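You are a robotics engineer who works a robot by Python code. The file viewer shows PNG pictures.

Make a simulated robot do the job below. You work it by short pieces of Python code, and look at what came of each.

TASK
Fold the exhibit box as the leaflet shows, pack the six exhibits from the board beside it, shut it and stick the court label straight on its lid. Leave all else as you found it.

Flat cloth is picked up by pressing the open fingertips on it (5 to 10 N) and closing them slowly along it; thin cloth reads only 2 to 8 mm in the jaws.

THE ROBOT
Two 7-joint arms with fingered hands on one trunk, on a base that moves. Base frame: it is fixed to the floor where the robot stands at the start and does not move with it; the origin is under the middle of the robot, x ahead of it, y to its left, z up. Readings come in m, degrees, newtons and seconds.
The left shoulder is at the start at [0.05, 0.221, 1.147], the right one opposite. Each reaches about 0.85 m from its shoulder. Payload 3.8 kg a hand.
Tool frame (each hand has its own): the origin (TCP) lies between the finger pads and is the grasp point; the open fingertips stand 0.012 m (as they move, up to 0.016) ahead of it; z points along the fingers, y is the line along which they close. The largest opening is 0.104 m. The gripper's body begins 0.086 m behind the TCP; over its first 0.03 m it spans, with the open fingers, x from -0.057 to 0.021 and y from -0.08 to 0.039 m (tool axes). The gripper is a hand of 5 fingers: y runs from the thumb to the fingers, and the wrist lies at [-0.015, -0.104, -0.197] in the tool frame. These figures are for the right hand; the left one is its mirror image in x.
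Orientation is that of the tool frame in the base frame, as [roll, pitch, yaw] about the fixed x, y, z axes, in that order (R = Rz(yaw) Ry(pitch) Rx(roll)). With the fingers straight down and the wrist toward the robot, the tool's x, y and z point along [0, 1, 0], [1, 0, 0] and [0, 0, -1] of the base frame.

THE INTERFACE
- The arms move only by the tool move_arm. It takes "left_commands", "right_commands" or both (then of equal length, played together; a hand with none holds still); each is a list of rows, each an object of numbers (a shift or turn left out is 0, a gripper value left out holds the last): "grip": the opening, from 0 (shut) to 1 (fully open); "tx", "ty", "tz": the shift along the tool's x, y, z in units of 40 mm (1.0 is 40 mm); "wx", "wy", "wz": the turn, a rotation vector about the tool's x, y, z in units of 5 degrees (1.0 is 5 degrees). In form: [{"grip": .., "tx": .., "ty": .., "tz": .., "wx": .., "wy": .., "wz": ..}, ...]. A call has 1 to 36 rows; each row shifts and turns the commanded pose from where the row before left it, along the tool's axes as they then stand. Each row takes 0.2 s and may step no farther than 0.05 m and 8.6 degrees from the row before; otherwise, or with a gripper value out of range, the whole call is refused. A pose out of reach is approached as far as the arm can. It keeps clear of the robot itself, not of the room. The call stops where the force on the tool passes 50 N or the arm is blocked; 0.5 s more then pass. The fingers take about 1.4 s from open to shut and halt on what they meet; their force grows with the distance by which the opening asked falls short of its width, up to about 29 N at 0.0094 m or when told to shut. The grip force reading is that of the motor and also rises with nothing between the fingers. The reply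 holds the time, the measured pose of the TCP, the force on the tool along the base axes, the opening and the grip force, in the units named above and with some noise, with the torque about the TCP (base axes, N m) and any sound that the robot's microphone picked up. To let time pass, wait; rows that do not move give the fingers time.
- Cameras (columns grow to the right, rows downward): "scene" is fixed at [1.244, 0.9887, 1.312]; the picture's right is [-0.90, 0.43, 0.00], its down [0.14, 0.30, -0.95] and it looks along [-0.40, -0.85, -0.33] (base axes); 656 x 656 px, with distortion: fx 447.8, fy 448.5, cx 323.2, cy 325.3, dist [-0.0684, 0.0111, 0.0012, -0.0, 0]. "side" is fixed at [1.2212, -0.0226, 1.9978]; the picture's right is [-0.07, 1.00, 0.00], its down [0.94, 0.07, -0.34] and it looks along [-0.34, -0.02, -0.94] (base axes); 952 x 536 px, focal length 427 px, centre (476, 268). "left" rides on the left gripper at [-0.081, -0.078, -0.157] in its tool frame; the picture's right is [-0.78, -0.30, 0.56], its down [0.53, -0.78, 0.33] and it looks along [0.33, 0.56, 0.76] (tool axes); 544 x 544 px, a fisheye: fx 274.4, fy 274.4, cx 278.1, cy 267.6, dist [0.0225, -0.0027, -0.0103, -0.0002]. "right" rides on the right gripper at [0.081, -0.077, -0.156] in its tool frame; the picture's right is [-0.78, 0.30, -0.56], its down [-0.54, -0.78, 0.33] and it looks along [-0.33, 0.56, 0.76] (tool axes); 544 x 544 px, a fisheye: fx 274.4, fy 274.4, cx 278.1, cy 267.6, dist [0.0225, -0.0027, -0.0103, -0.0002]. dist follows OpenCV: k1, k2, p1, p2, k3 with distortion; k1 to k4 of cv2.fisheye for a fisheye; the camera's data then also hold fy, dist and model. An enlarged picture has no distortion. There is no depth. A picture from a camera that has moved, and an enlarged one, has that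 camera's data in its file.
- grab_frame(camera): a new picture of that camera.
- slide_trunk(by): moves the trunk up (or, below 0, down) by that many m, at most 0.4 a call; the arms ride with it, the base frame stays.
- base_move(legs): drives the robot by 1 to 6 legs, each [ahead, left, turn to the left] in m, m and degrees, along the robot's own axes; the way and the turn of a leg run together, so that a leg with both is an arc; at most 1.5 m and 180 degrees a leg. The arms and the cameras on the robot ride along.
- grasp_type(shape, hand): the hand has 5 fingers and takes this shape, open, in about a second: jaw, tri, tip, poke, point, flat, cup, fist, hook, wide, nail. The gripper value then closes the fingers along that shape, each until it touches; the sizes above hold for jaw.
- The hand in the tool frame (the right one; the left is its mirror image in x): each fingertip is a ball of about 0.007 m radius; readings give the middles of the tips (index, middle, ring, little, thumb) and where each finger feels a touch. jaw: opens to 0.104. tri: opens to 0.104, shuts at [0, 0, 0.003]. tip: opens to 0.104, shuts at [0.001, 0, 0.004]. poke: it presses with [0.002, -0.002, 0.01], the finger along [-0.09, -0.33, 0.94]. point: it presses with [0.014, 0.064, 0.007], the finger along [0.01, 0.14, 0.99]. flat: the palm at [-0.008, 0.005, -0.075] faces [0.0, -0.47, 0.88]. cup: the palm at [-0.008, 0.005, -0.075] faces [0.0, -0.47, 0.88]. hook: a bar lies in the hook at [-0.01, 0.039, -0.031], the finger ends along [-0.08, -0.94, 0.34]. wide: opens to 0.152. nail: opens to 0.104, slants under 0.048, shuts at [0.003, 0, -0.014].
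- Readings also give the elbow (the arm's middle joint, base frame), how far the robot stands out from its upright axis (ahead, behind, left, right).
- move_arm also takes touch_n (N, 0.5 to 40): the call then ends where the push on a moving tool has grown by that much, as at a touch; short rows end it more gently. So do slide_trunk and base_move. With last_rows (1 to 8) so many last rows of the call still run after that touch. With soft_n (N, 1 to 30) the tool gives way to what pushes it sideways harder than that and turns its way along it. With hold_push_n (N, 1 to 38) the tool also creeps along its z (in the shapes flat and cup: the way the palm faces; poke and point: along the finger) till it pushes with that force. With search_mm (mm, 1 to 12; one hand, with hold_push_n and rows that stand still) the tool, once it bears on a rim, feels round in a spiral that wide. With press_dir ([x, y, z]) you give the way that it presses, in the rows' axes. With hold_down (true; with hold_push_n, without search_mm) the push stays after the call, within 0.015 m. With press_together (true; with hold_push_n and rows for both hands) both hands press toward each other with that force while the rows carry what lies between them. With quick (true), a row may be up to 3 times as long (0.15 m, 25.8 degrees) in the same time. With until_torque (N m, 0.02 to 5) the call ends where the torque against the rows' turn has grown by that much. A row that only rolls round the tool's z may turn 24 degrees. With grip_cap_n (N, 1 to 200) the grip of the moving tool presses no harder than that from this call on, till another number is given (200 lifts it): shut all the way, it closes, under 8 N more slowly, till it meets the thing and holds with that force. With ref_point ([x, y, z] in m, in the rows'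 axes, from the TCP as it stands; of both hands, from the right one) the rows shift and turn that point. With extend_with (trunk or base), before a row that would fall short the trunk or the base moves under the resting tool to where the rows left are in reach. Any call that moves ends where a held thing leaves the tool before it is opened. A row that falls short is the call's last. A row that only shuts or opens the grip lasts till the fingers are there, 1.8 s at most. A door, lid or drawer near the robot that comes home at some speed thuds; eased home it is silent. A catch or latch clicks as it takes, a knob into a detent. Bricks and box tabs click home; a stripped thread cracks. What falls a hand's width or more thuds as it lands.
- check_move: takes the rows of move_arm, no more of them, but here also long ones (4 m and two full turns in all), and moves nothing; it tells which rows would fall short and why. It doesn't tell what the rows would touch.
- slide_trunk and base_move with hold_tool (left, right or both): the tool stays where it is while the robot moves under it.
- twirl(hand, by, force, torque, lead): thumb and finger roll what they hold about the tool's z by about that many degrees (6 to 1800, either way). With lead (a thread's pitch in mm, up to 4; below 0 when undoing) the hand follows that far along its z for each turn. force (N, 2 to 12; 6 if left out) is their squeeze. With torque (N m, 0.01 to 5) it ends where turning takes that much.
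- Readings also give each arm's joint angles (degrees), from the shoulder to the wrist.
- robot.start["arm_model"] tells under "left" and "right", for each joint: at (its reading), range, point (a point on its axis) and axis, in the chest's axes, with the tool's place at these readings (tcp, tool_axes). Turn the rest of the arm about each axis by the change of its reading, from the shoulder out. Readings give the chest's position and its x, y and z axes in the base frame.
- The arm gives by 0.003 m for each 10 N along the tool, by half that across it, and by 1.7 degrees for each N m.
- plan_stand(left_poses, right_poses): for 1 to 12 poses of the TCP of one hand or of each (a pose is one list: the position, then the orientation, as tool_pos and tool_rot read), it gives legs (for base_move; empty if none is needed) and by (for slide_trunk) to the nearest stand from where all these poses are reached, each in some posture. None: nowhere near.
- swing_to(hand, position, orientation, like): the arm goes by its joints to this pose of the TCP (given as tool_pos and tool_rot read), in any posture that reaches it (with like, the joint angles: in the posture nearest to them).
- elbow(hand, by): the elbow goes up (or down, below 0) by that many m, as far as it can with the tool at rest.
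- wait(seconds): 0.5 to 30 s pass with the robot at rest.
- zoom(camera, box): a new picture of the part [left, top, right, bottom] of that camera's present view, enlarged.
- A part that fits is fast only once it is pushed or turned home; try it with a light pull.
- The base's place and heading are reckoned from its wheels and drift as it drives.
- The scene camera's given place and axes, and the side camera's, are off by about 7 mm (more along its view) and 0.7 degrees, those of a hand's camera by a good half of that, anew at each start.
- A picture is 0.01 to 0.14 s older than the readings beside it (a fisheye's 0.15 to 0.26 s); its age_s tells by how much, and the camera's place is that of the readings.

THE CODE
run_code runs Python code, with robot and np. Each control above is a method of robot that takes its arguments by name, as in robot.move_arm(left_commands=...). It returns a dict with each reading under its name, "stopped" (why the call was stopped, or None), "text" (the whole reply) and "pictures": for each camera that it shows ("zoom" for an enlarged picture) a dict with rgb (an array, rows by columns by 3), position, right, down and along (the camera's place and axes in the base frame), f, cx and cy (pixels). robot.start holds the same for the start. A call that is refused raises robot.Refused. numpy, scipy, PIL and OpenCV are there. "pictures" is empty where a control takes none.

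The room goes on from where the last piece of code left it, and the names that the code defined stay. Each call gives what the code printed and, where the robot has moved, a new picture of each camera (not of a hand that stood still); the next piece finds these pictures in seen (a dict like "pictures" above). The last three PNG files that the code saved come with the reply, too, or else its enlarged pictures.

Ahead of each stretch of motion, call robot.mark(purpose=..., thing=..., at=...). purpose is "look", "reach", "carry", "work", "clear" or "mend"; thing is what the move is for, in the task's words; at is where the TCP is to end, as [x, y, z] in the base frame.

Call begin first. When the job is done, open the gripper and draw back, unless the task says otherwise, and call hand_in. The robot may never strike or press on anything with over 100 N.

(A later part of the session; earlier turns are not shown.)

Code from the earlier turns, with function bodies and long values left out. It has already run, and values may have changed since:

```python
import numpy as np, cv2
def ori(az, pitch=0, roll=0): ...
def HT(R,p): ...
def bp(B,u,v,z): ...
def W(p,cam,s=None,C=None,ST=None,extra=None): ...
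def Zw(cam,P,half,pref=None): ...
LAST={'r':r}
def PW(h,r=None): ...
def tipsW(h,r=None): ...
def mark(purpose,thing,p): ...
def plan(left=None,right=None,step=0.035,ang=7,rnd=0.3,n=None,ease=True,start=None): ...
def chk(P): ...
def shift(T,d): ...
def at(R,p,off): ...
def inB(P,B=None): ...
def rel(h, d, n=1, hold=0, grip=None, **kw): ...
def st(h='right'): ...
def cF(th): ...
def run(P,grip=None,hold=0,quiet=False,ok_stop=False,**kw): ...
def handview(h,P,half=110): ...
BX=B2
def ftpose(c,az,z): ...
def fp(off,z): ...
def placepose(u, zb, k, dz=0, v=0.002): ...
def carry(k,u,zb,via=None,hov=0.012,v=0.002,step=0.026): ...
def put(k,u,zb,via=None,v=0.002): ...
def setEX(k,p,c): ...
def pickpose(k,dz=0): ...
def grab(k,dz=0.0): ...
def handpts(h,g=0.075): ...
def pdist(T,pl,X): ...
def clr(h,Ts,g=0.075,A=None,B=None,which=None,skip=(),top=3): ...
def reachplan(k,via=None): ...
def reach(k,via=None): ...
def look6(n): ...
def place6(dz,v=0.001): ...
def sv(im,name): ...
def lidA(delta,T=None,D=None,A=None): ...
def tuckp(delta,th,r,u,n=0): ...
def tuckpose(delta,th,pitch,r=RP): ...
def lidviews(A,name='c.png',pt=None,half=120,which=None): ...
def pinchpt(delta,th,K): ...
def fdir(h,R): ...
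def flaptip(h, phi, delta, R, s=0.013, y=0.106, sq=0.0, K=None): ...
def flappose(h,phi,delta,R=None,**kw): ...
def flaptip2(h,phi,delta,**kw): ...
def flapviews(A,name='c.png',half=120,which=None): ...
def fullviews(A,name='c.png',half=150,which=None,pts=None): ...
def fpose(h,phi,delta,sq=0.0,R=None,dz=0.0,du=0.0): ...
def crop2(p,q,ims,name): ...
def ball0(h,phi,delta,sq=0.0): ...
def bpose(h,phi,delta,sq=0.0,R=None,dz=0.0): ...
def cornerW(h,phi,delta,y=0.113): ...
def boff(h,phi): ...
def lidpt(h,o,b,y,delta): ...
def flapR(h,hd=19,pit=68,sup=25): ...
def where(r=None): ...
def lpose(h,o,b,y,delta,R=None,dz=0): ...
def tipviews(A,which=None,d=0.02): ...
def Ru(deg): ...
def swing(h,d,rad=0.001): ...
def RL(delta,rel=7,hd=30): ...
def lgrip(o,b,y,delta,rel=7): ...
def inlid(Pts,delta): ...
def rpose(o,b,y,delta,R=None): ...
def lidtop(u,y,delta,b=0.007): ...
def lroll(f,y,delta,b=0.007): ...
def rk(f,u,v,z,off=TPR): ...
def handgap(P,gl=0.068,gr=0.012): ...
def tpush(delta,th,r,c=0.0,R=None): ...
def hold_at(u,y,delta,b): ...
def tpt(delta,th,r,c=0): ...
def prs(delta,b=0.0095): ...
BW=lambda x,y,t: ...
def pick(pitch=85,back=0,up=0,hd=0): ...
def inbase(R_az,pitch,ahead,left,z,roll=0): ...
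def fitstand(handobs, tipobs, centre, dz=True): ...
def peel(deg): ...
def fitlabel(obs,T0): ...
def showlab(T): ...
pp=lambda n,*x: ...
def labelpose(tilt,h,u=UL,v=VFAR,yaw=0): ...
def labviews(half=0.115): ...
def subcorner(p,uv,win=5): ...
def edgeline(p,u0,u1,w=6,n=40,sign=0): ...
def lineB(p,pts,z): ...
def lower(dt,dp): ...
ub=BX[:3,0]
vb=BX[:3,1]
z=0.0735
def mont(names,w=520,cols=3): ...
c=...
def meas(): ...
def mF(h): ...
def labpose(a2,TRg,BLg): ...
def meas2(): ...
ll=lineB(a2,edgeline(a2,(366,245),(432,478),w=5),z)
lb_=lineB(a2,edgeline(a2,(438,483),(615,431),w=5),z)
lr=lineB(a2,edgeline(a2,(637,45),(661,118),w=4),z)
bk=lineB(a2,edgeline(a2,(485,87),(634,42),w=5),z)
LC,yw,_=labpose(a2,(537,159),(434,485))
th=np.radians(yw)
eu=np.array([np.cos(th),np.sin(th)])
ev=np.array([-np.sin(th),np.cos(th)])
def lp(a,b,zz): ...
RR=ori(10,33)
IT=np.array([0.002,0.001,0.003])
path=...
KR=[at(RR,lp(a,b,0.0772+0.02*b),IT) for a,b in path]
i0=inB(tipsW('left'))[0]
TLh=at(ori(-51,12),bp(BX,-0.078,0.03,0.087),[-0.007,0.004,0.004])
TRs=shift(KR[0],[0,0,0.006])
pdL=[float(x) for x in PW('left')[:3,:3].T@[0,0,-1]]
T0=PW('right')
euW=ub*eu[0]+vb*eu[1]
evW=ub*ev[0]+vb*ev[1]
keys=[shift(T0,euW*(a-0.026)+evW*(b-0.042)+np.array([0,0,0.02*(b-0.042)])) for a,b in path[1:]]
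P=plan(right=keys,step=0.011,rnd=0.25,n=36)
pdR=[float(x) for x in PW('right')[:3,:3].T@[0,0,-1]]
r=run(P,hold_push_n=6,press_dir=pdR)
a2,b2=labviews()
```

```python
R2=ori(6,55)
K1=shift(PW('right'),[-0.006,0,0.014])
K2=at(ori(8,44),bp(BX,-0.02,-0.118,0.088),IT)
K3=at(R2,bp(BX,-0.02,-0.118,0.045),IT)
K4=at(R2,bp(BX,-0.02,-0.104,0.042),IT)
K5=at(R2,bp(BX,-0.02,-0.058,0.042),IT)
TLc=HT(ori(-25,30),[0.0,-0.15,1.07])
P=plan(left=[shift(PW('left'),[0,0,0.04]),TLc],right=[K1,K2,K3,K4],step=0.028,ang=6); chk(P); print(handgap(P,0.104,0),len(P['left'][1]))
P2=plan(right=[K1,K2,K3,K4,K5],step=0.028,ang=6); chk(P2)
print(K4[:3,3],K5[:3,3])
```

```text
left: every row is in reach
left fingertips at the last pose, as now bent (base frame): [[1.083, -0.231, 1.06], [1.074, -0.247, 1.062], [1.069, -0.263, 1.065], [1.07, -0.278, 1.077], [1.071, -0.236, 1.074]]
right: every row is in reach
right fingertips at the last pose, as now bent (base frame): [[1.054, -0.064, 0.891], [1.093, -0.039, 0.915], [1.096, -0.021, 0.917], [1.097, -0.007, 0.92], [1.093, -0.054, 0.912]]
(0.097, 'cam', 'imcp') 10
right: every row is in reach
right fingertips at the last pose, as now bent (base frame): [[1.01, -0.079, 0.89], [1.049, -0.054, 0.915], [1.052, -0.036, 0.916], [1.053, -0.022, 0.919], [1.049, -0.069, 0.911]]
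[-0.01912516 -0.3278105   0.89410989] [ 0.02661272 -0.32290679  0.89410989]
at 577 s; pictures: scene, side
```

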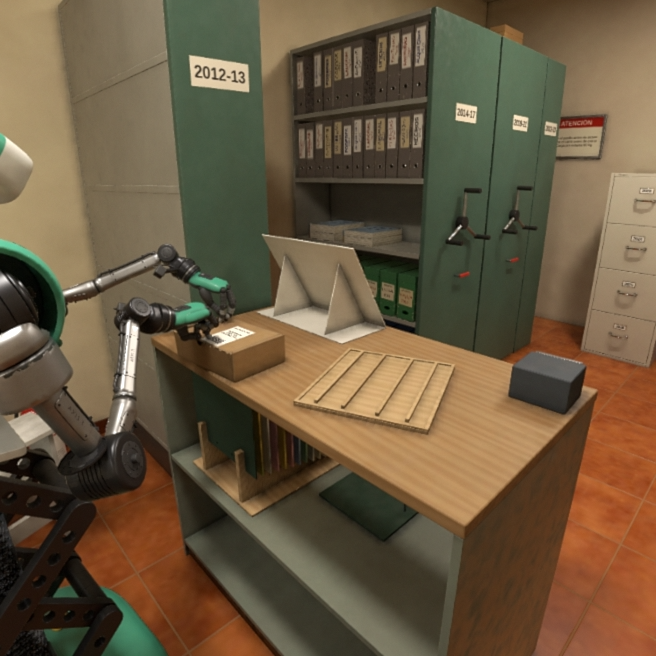

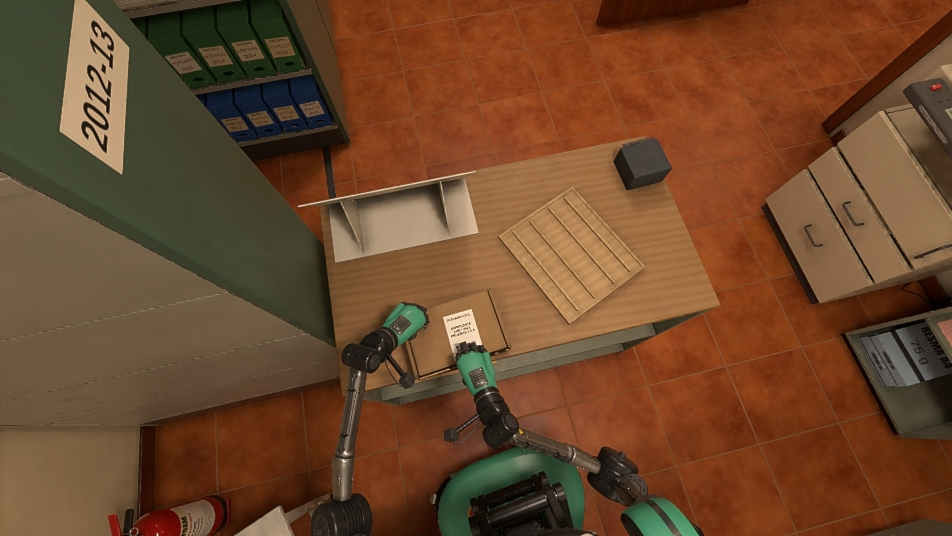

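```python
mark('reach','exhibit box',K4)
n=len(P['left'][1])
run(P,grip={'left':[None]*4+[1.0]+[None]*(n-5)}); st('right')
mark('work','exhibit box',K5)
P2=plan(right=[K5],step=0.008)
run(P2,touch_n=8); st('right')
a2,b2=labviews()
```

```text
t 578.9 stopped:  {}
  left [ 3.0000e-04 -1.5050e-01  1.0646e+00] az,roll,pitch [-25.2  -0.2  29.4] F [ 1.2 -0.1 -0.4] gap 0.1041 gf 0.0 q [ 34.  64. -12. 126.  67. -51.  12.]
  right [-0.0185 -0.3264  0.8887] az,roll,pitch [ 6.2 -0.1 54.7] F [ 0.3  0.2 -0.3] gap 0.0001 gf 0.0 q [ 18.  18. -60. 114. -67. -65.  77.]
   tips [[-0.0226, -0.1042, 0.0363], [-0.0252, -0.1419, 0.0592]] [0.0032, 0.0002, 0.0024] Fbox [-0.2  0.3 -0.3] touch None
t 581.4 stopped:  {}
  right [ 0.0271 -0.3231  0.8964] az,roll,pitch [ 6.   0.2 54.8] F [0.2 0.3 0.4] gap 0.0001 gf 0.1 q [ 23.  15. -56. 108. -63. -61.  76.]
   tips [[-0.0196, -0.0585, 0.0438], [-0.0237, -0.0963, 0.0668]] [0.0018, 0.0001, 0.0025] Fbox [-0.3  0.2  0.4] touch None
at 581 s; pictures: scene, right, left, side, 1181_zoom.png, 1182_zoom.png
```

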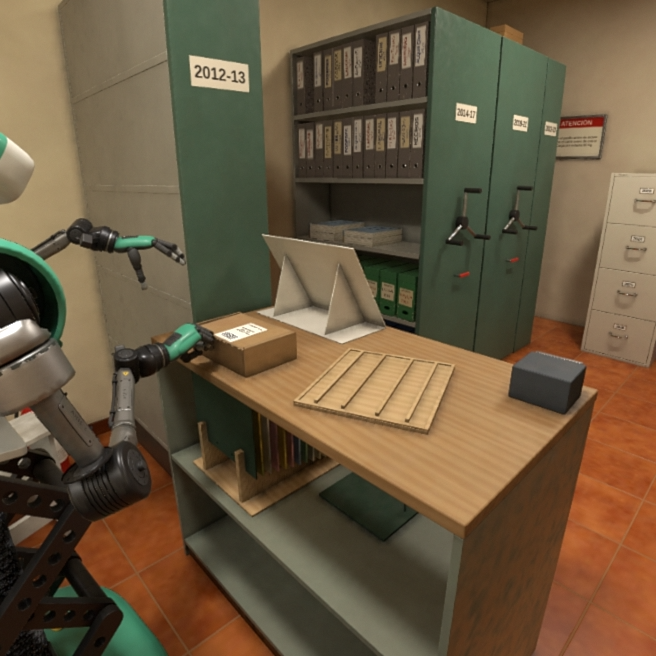

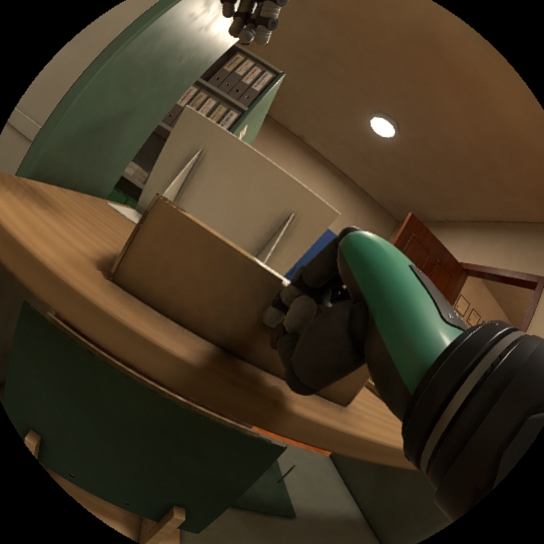

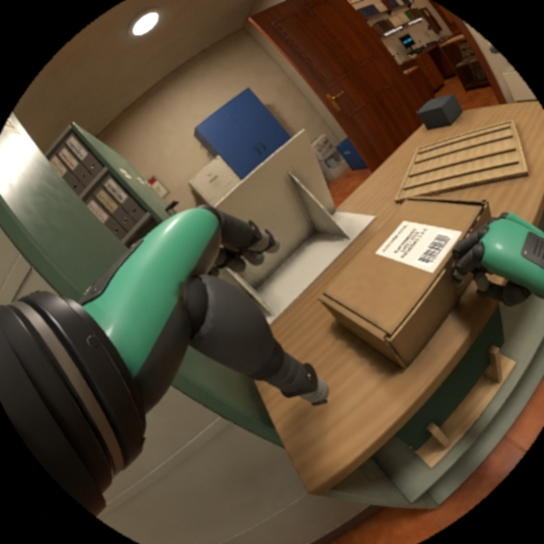

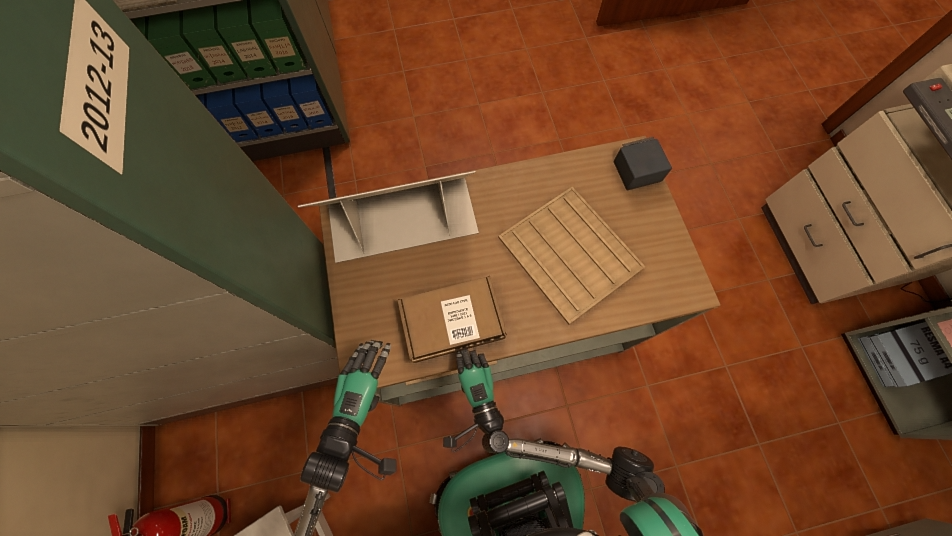

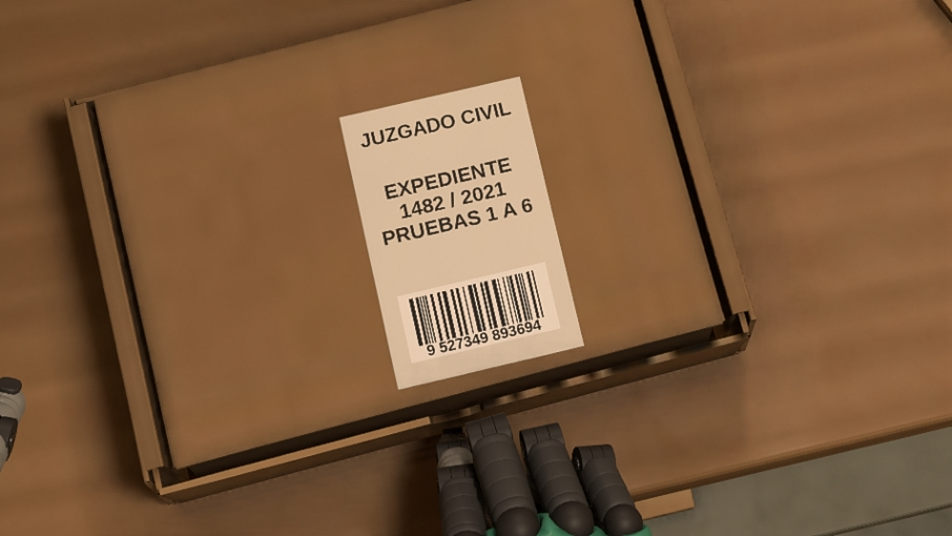

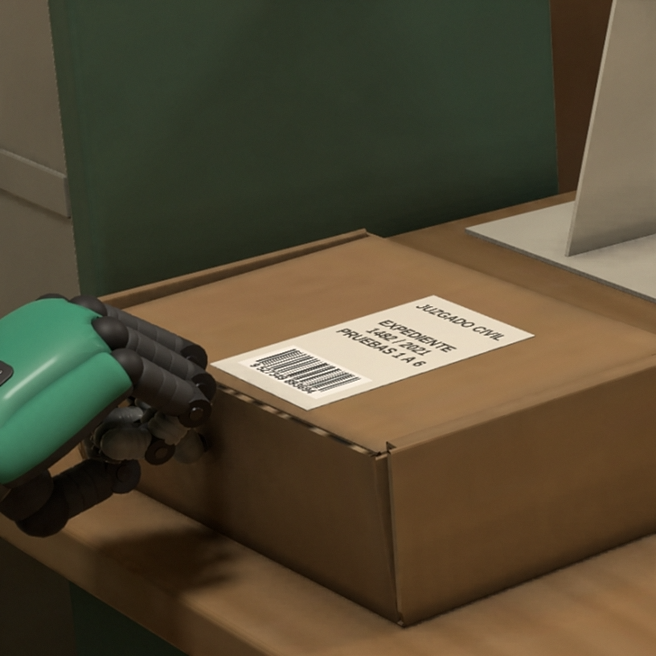

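```python
TRc=HT(ori(12,35),[-0.04,-0.48,1.06])
P=plan(right=[shift(PW('right'),[-0.04,-0.008,0.02]),TRc],step=0.035,ang=6); chk(P)
mark('clear','exhibit box',TRc)
run(P)
r=robot.grasp_type(shape='jaw',hand='right'); LAST['r']=r; print(r['right_finger_gap'],r['left_finger_gap'])
c=bp(BX,-0.01,0.03,0.06)
a2=W(Zw('side',c,427*0.135/1.15),'side'); b2=W(Zw('scene',c,448*0.16/1.25),'scene'); hr=handview('right',c,110)
```

```text
right: right hand would fall short: row 7, 8, 9, 10 (row 7: joint 4 at its end (1 is at the shoulder); short by 0.02 m and 2.0 degrees; the last pose is in reach with the trunk moved by 0.1 m; with extend_with the robot looks for a place from which the rows are in reach)
right fingertips at the last pose, as now bent (base frame): [[1.046, 0.092, 1.058], [1.069, 0.115, 1.097], [1.07, 0.132, 1.101], [1.068, 0.146, 1.105], [1.072, 0.1, 1.092]]
t 583.4 stopped:  {'right hand out of reach, approached as far as the arm can': 'row 7 (row 7: joint 4 at its end (1 is at the shoulder); short by 0.022 m and 2.0 degrees)'}
  right [-0.0318 -0.4193  1.0043] az,roll,pitch [ 9.5 -0.4 42.7] F [ 0.6 -0.5 -0.1] gap 0.0001 gf 0.0 q [ 21.  29. -42. 144. -27. -76.  47.]
Traceback (most recent call last):
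  File "code247", line 4, in <module>
    run(P)
    ~~~^^^
  File "code58", line 15, in run
    if short(r) or (r['stopped'] and not ok_stop): raise Short(str(short(r))+str(r['stopped']))
                                                   ^^^^^^^^^^^^^^^^^^^^^^^^^^^^^^^^^^^^^^^^^^^^
Short: [('right hand out of reach, approached as far as the arm can', 'row 7 (row 7: joint 4 at its end (1 is at the shoulder); short by 0.022 m and 2.0 degrees)')]None
at 583 s; pictures: scene, right, side
```

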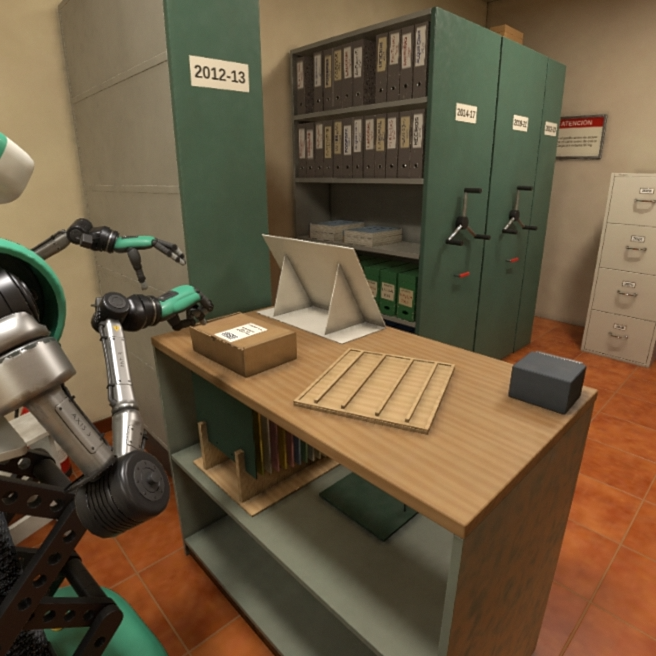

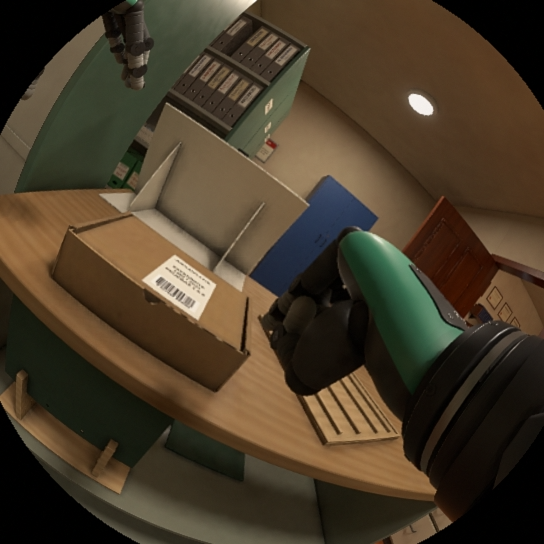

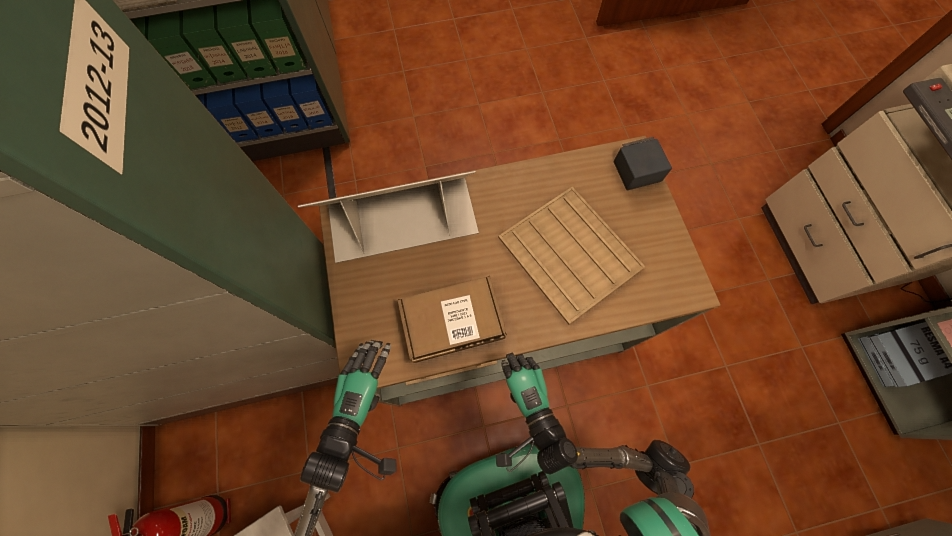

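```python
mark('clear','exhibit box',PW('right'))
r=robot.grasp_type(shape='jaw',hand='right'); LAST['r']=r; print(r['right_finger_gap'],r['left_finger_gap'],r['stopped'])
c=bp(BX,-0.01,0.03,0.06)
a2=W(Zw('side',c,427*0.135/1.15),'side'); b2=W(Zw('scene',c,448*0.16/1.25),'scene'); hr=handview('right',c,120)
print(np.round(inB(tipsW('right')),3).tolist())
```

```text
0.0971 0.1041 None
[[0.064, -0.088, 0.185], [0.079, -0.084, 0.187], [0.096, -0.09, 0.185], [0.113, -0.102, 0.196], [0.075, -0.167, 0.113]]
at 584 s; pictures: scene, right, side, 1188_zoom.png, 1189_zoom.png, 1191_zoom.png
```

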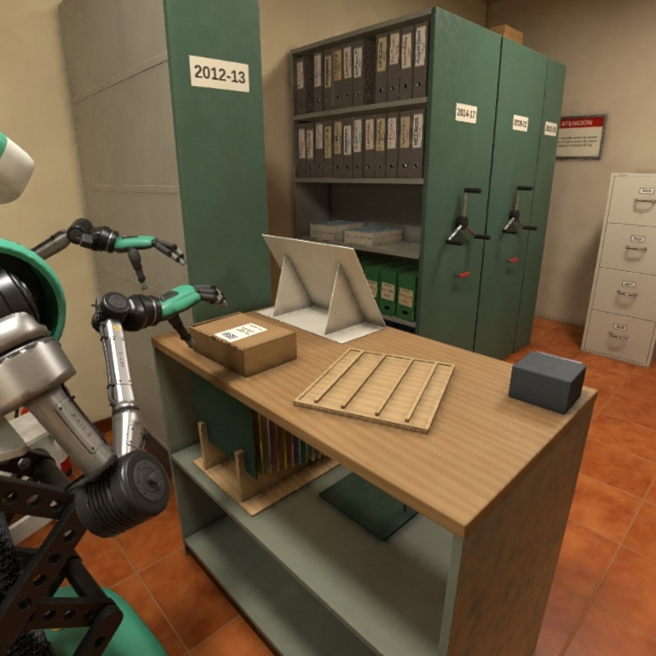

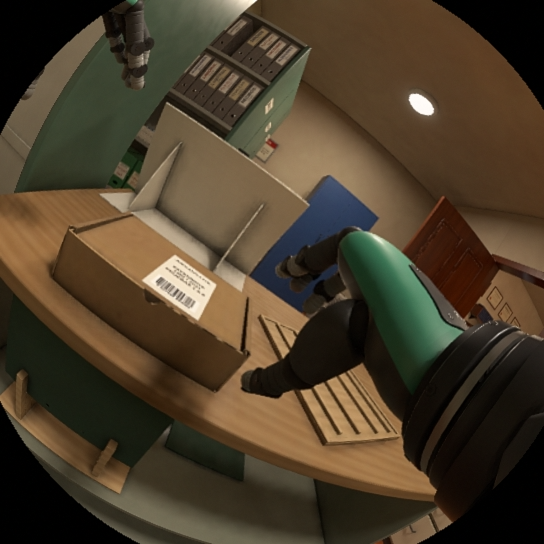

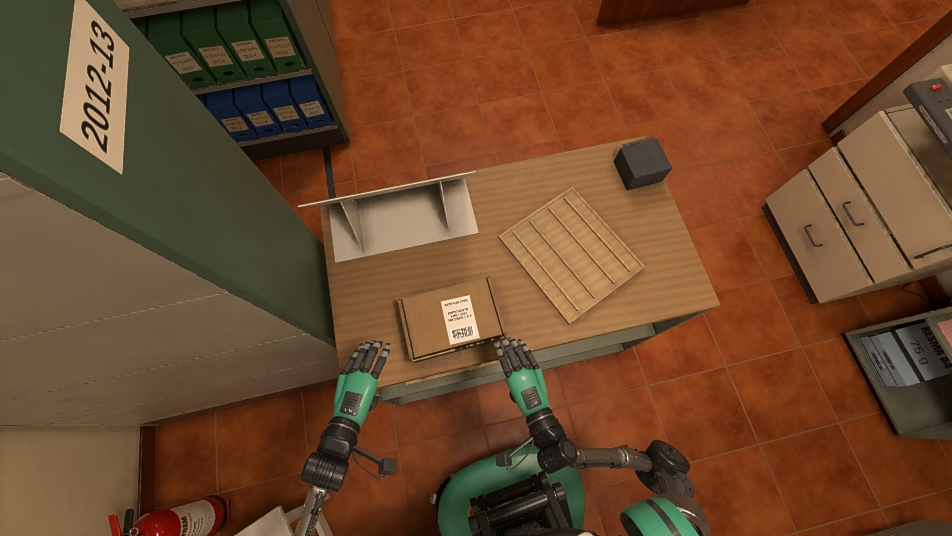

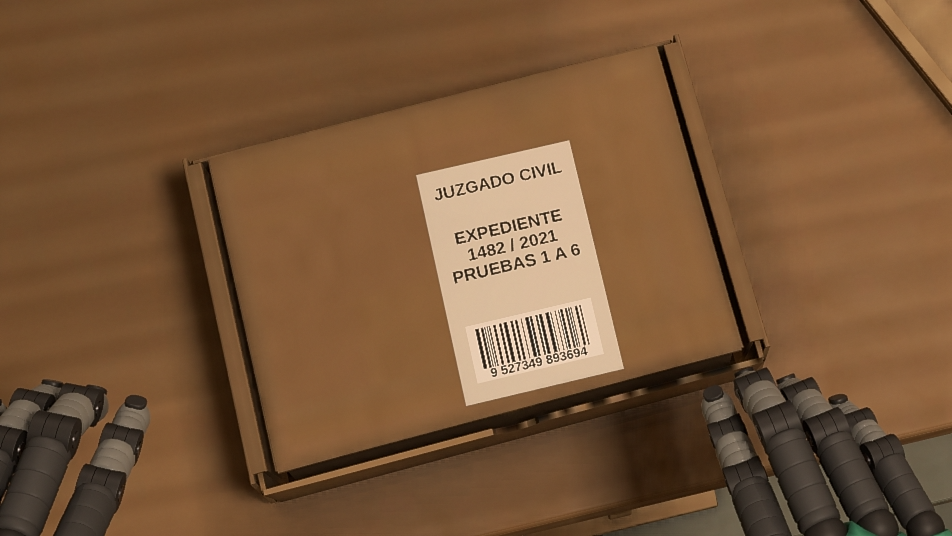

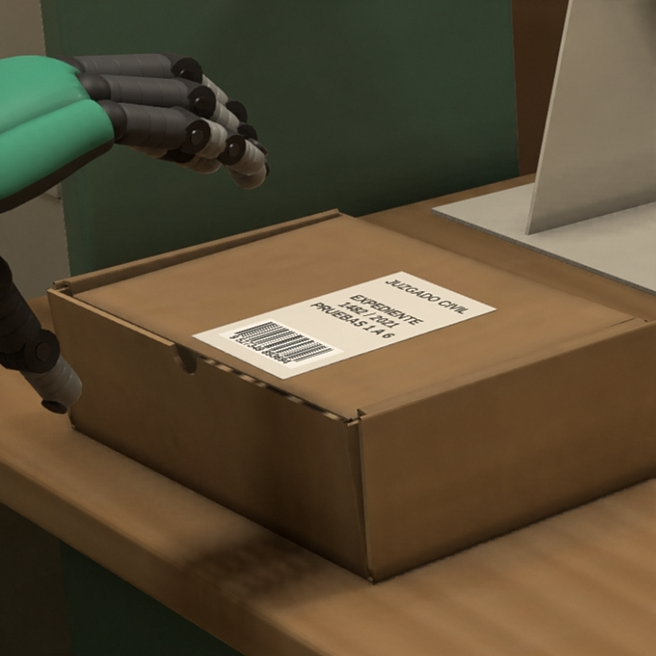

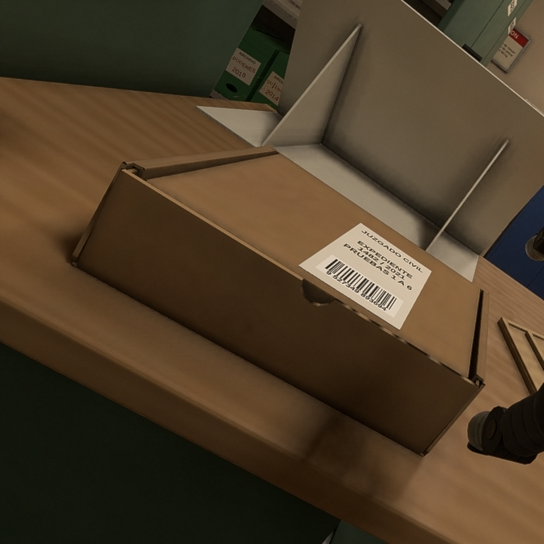

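```python
E={'label left':((416,175),(466,405)),'label right':((570,140),(623,369)),'label top':((416,175),(570,140)),'label bottom':((466,405),(623,369)),
   'lid back':((212,160),(655,47)),'lid front':((280,472),(740,351)),'lid right':((657,50),(742,348)),'lid left':((209,165),(276,470))}
M={k:lineB(a2,edgeline(a2,*v,w=3),z) for k,v in E.items()}
for k,v in M.items(): print(k,v)
t=np.radians(M['lid front'][1]); e1=np.array([np.cos(t),np.sin(t)]); e2=np.array([-e1[1],e1[0]])
print('margins front/back/left/right',(M['label bottom'][0]-M['lid front'][0])@e2,(M['lid back'][0]-M['label top'][0])@e2,(M['label left'][0]-M['lid left'][0])@e1,(M['lid right'][0]-M['label right'][0])@e1)
s0=robot.start['pictures']['side']['rgb']; s1=robot.grab_frame(camera='side')['pictures']['side']['rgb']
sv(np.vstack([s0,s1]),'a.png')
s0=robot.start['pictures']['scene']['rgb']; s1=robot.grab_frame(camera='scene')['pictures']['scene']['rgb']
sv(np.hstack([s0,s1]),'b.png')
```

```text
label left (array([-0.0294,  0.0244]), -5.97)
label right (array([0.0463, 0.0162]), -6.11)
label top (array([0.0149, 0.0782]), -5.97)
label bottom (array([ 0.0024, -0.036 ]), -5.97)
lid back (array([-0.0087,  0.1155]), -4.28)
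lid front (array([-0.0163, -0.0412]), -4.39)
lid right (array([0.1029, 0.0257]), -4.58)
lid left (array([-0.1223,  0.0431]), -4.24)
margins front/back/left/right 0.006616135518155886 0.03538410433964168 0.0940588348593243 0.05570676521026446
at 584 s; pictures: a.png, b.png
```

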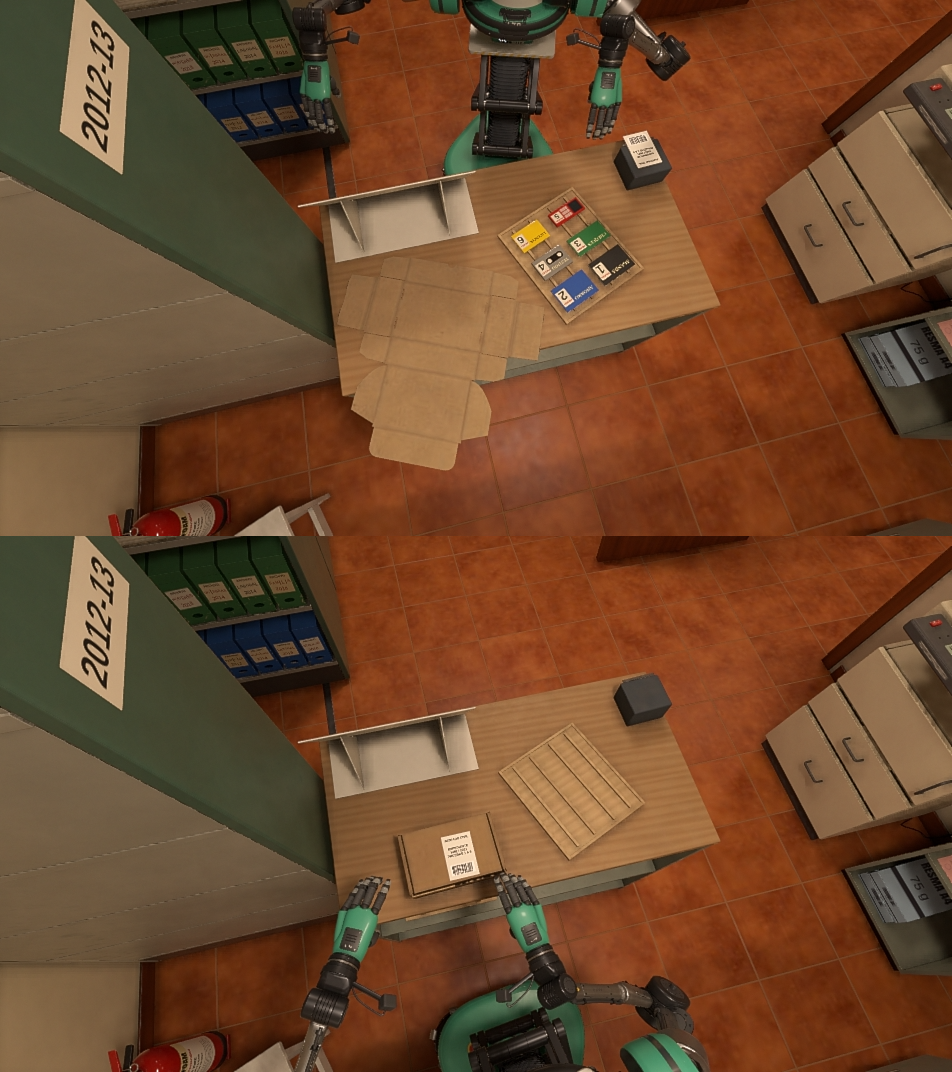

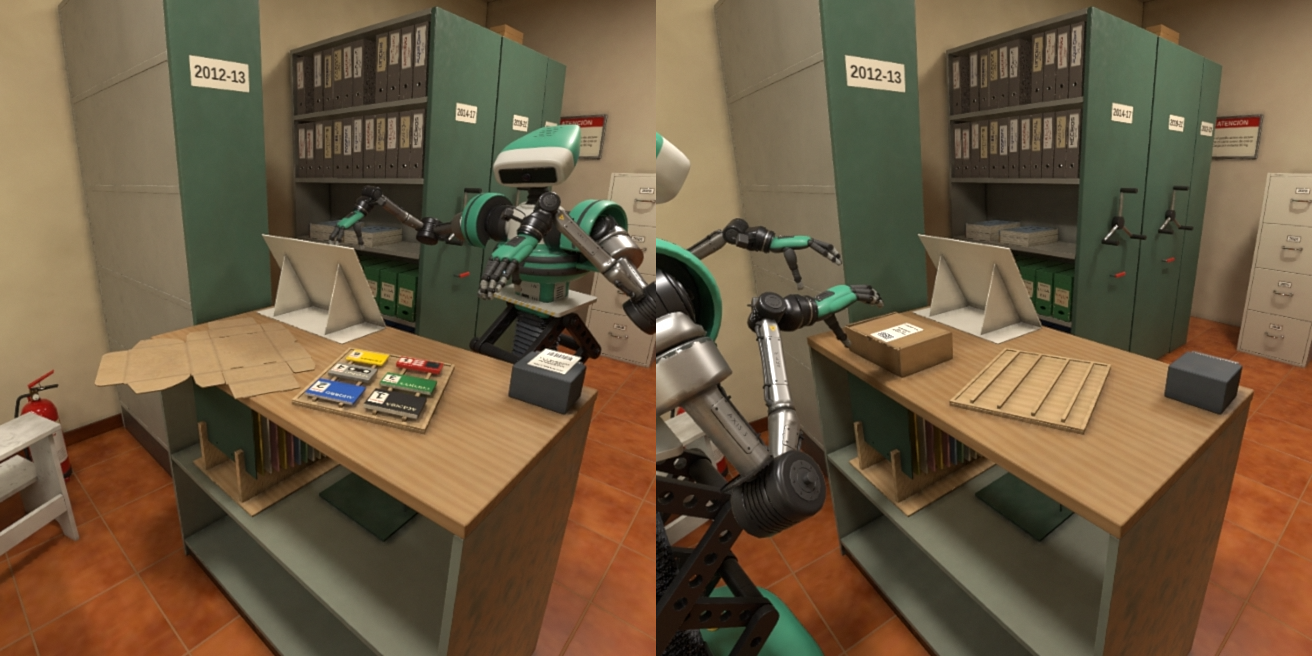

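Request:
hand_in()

```text
Handed in.
```

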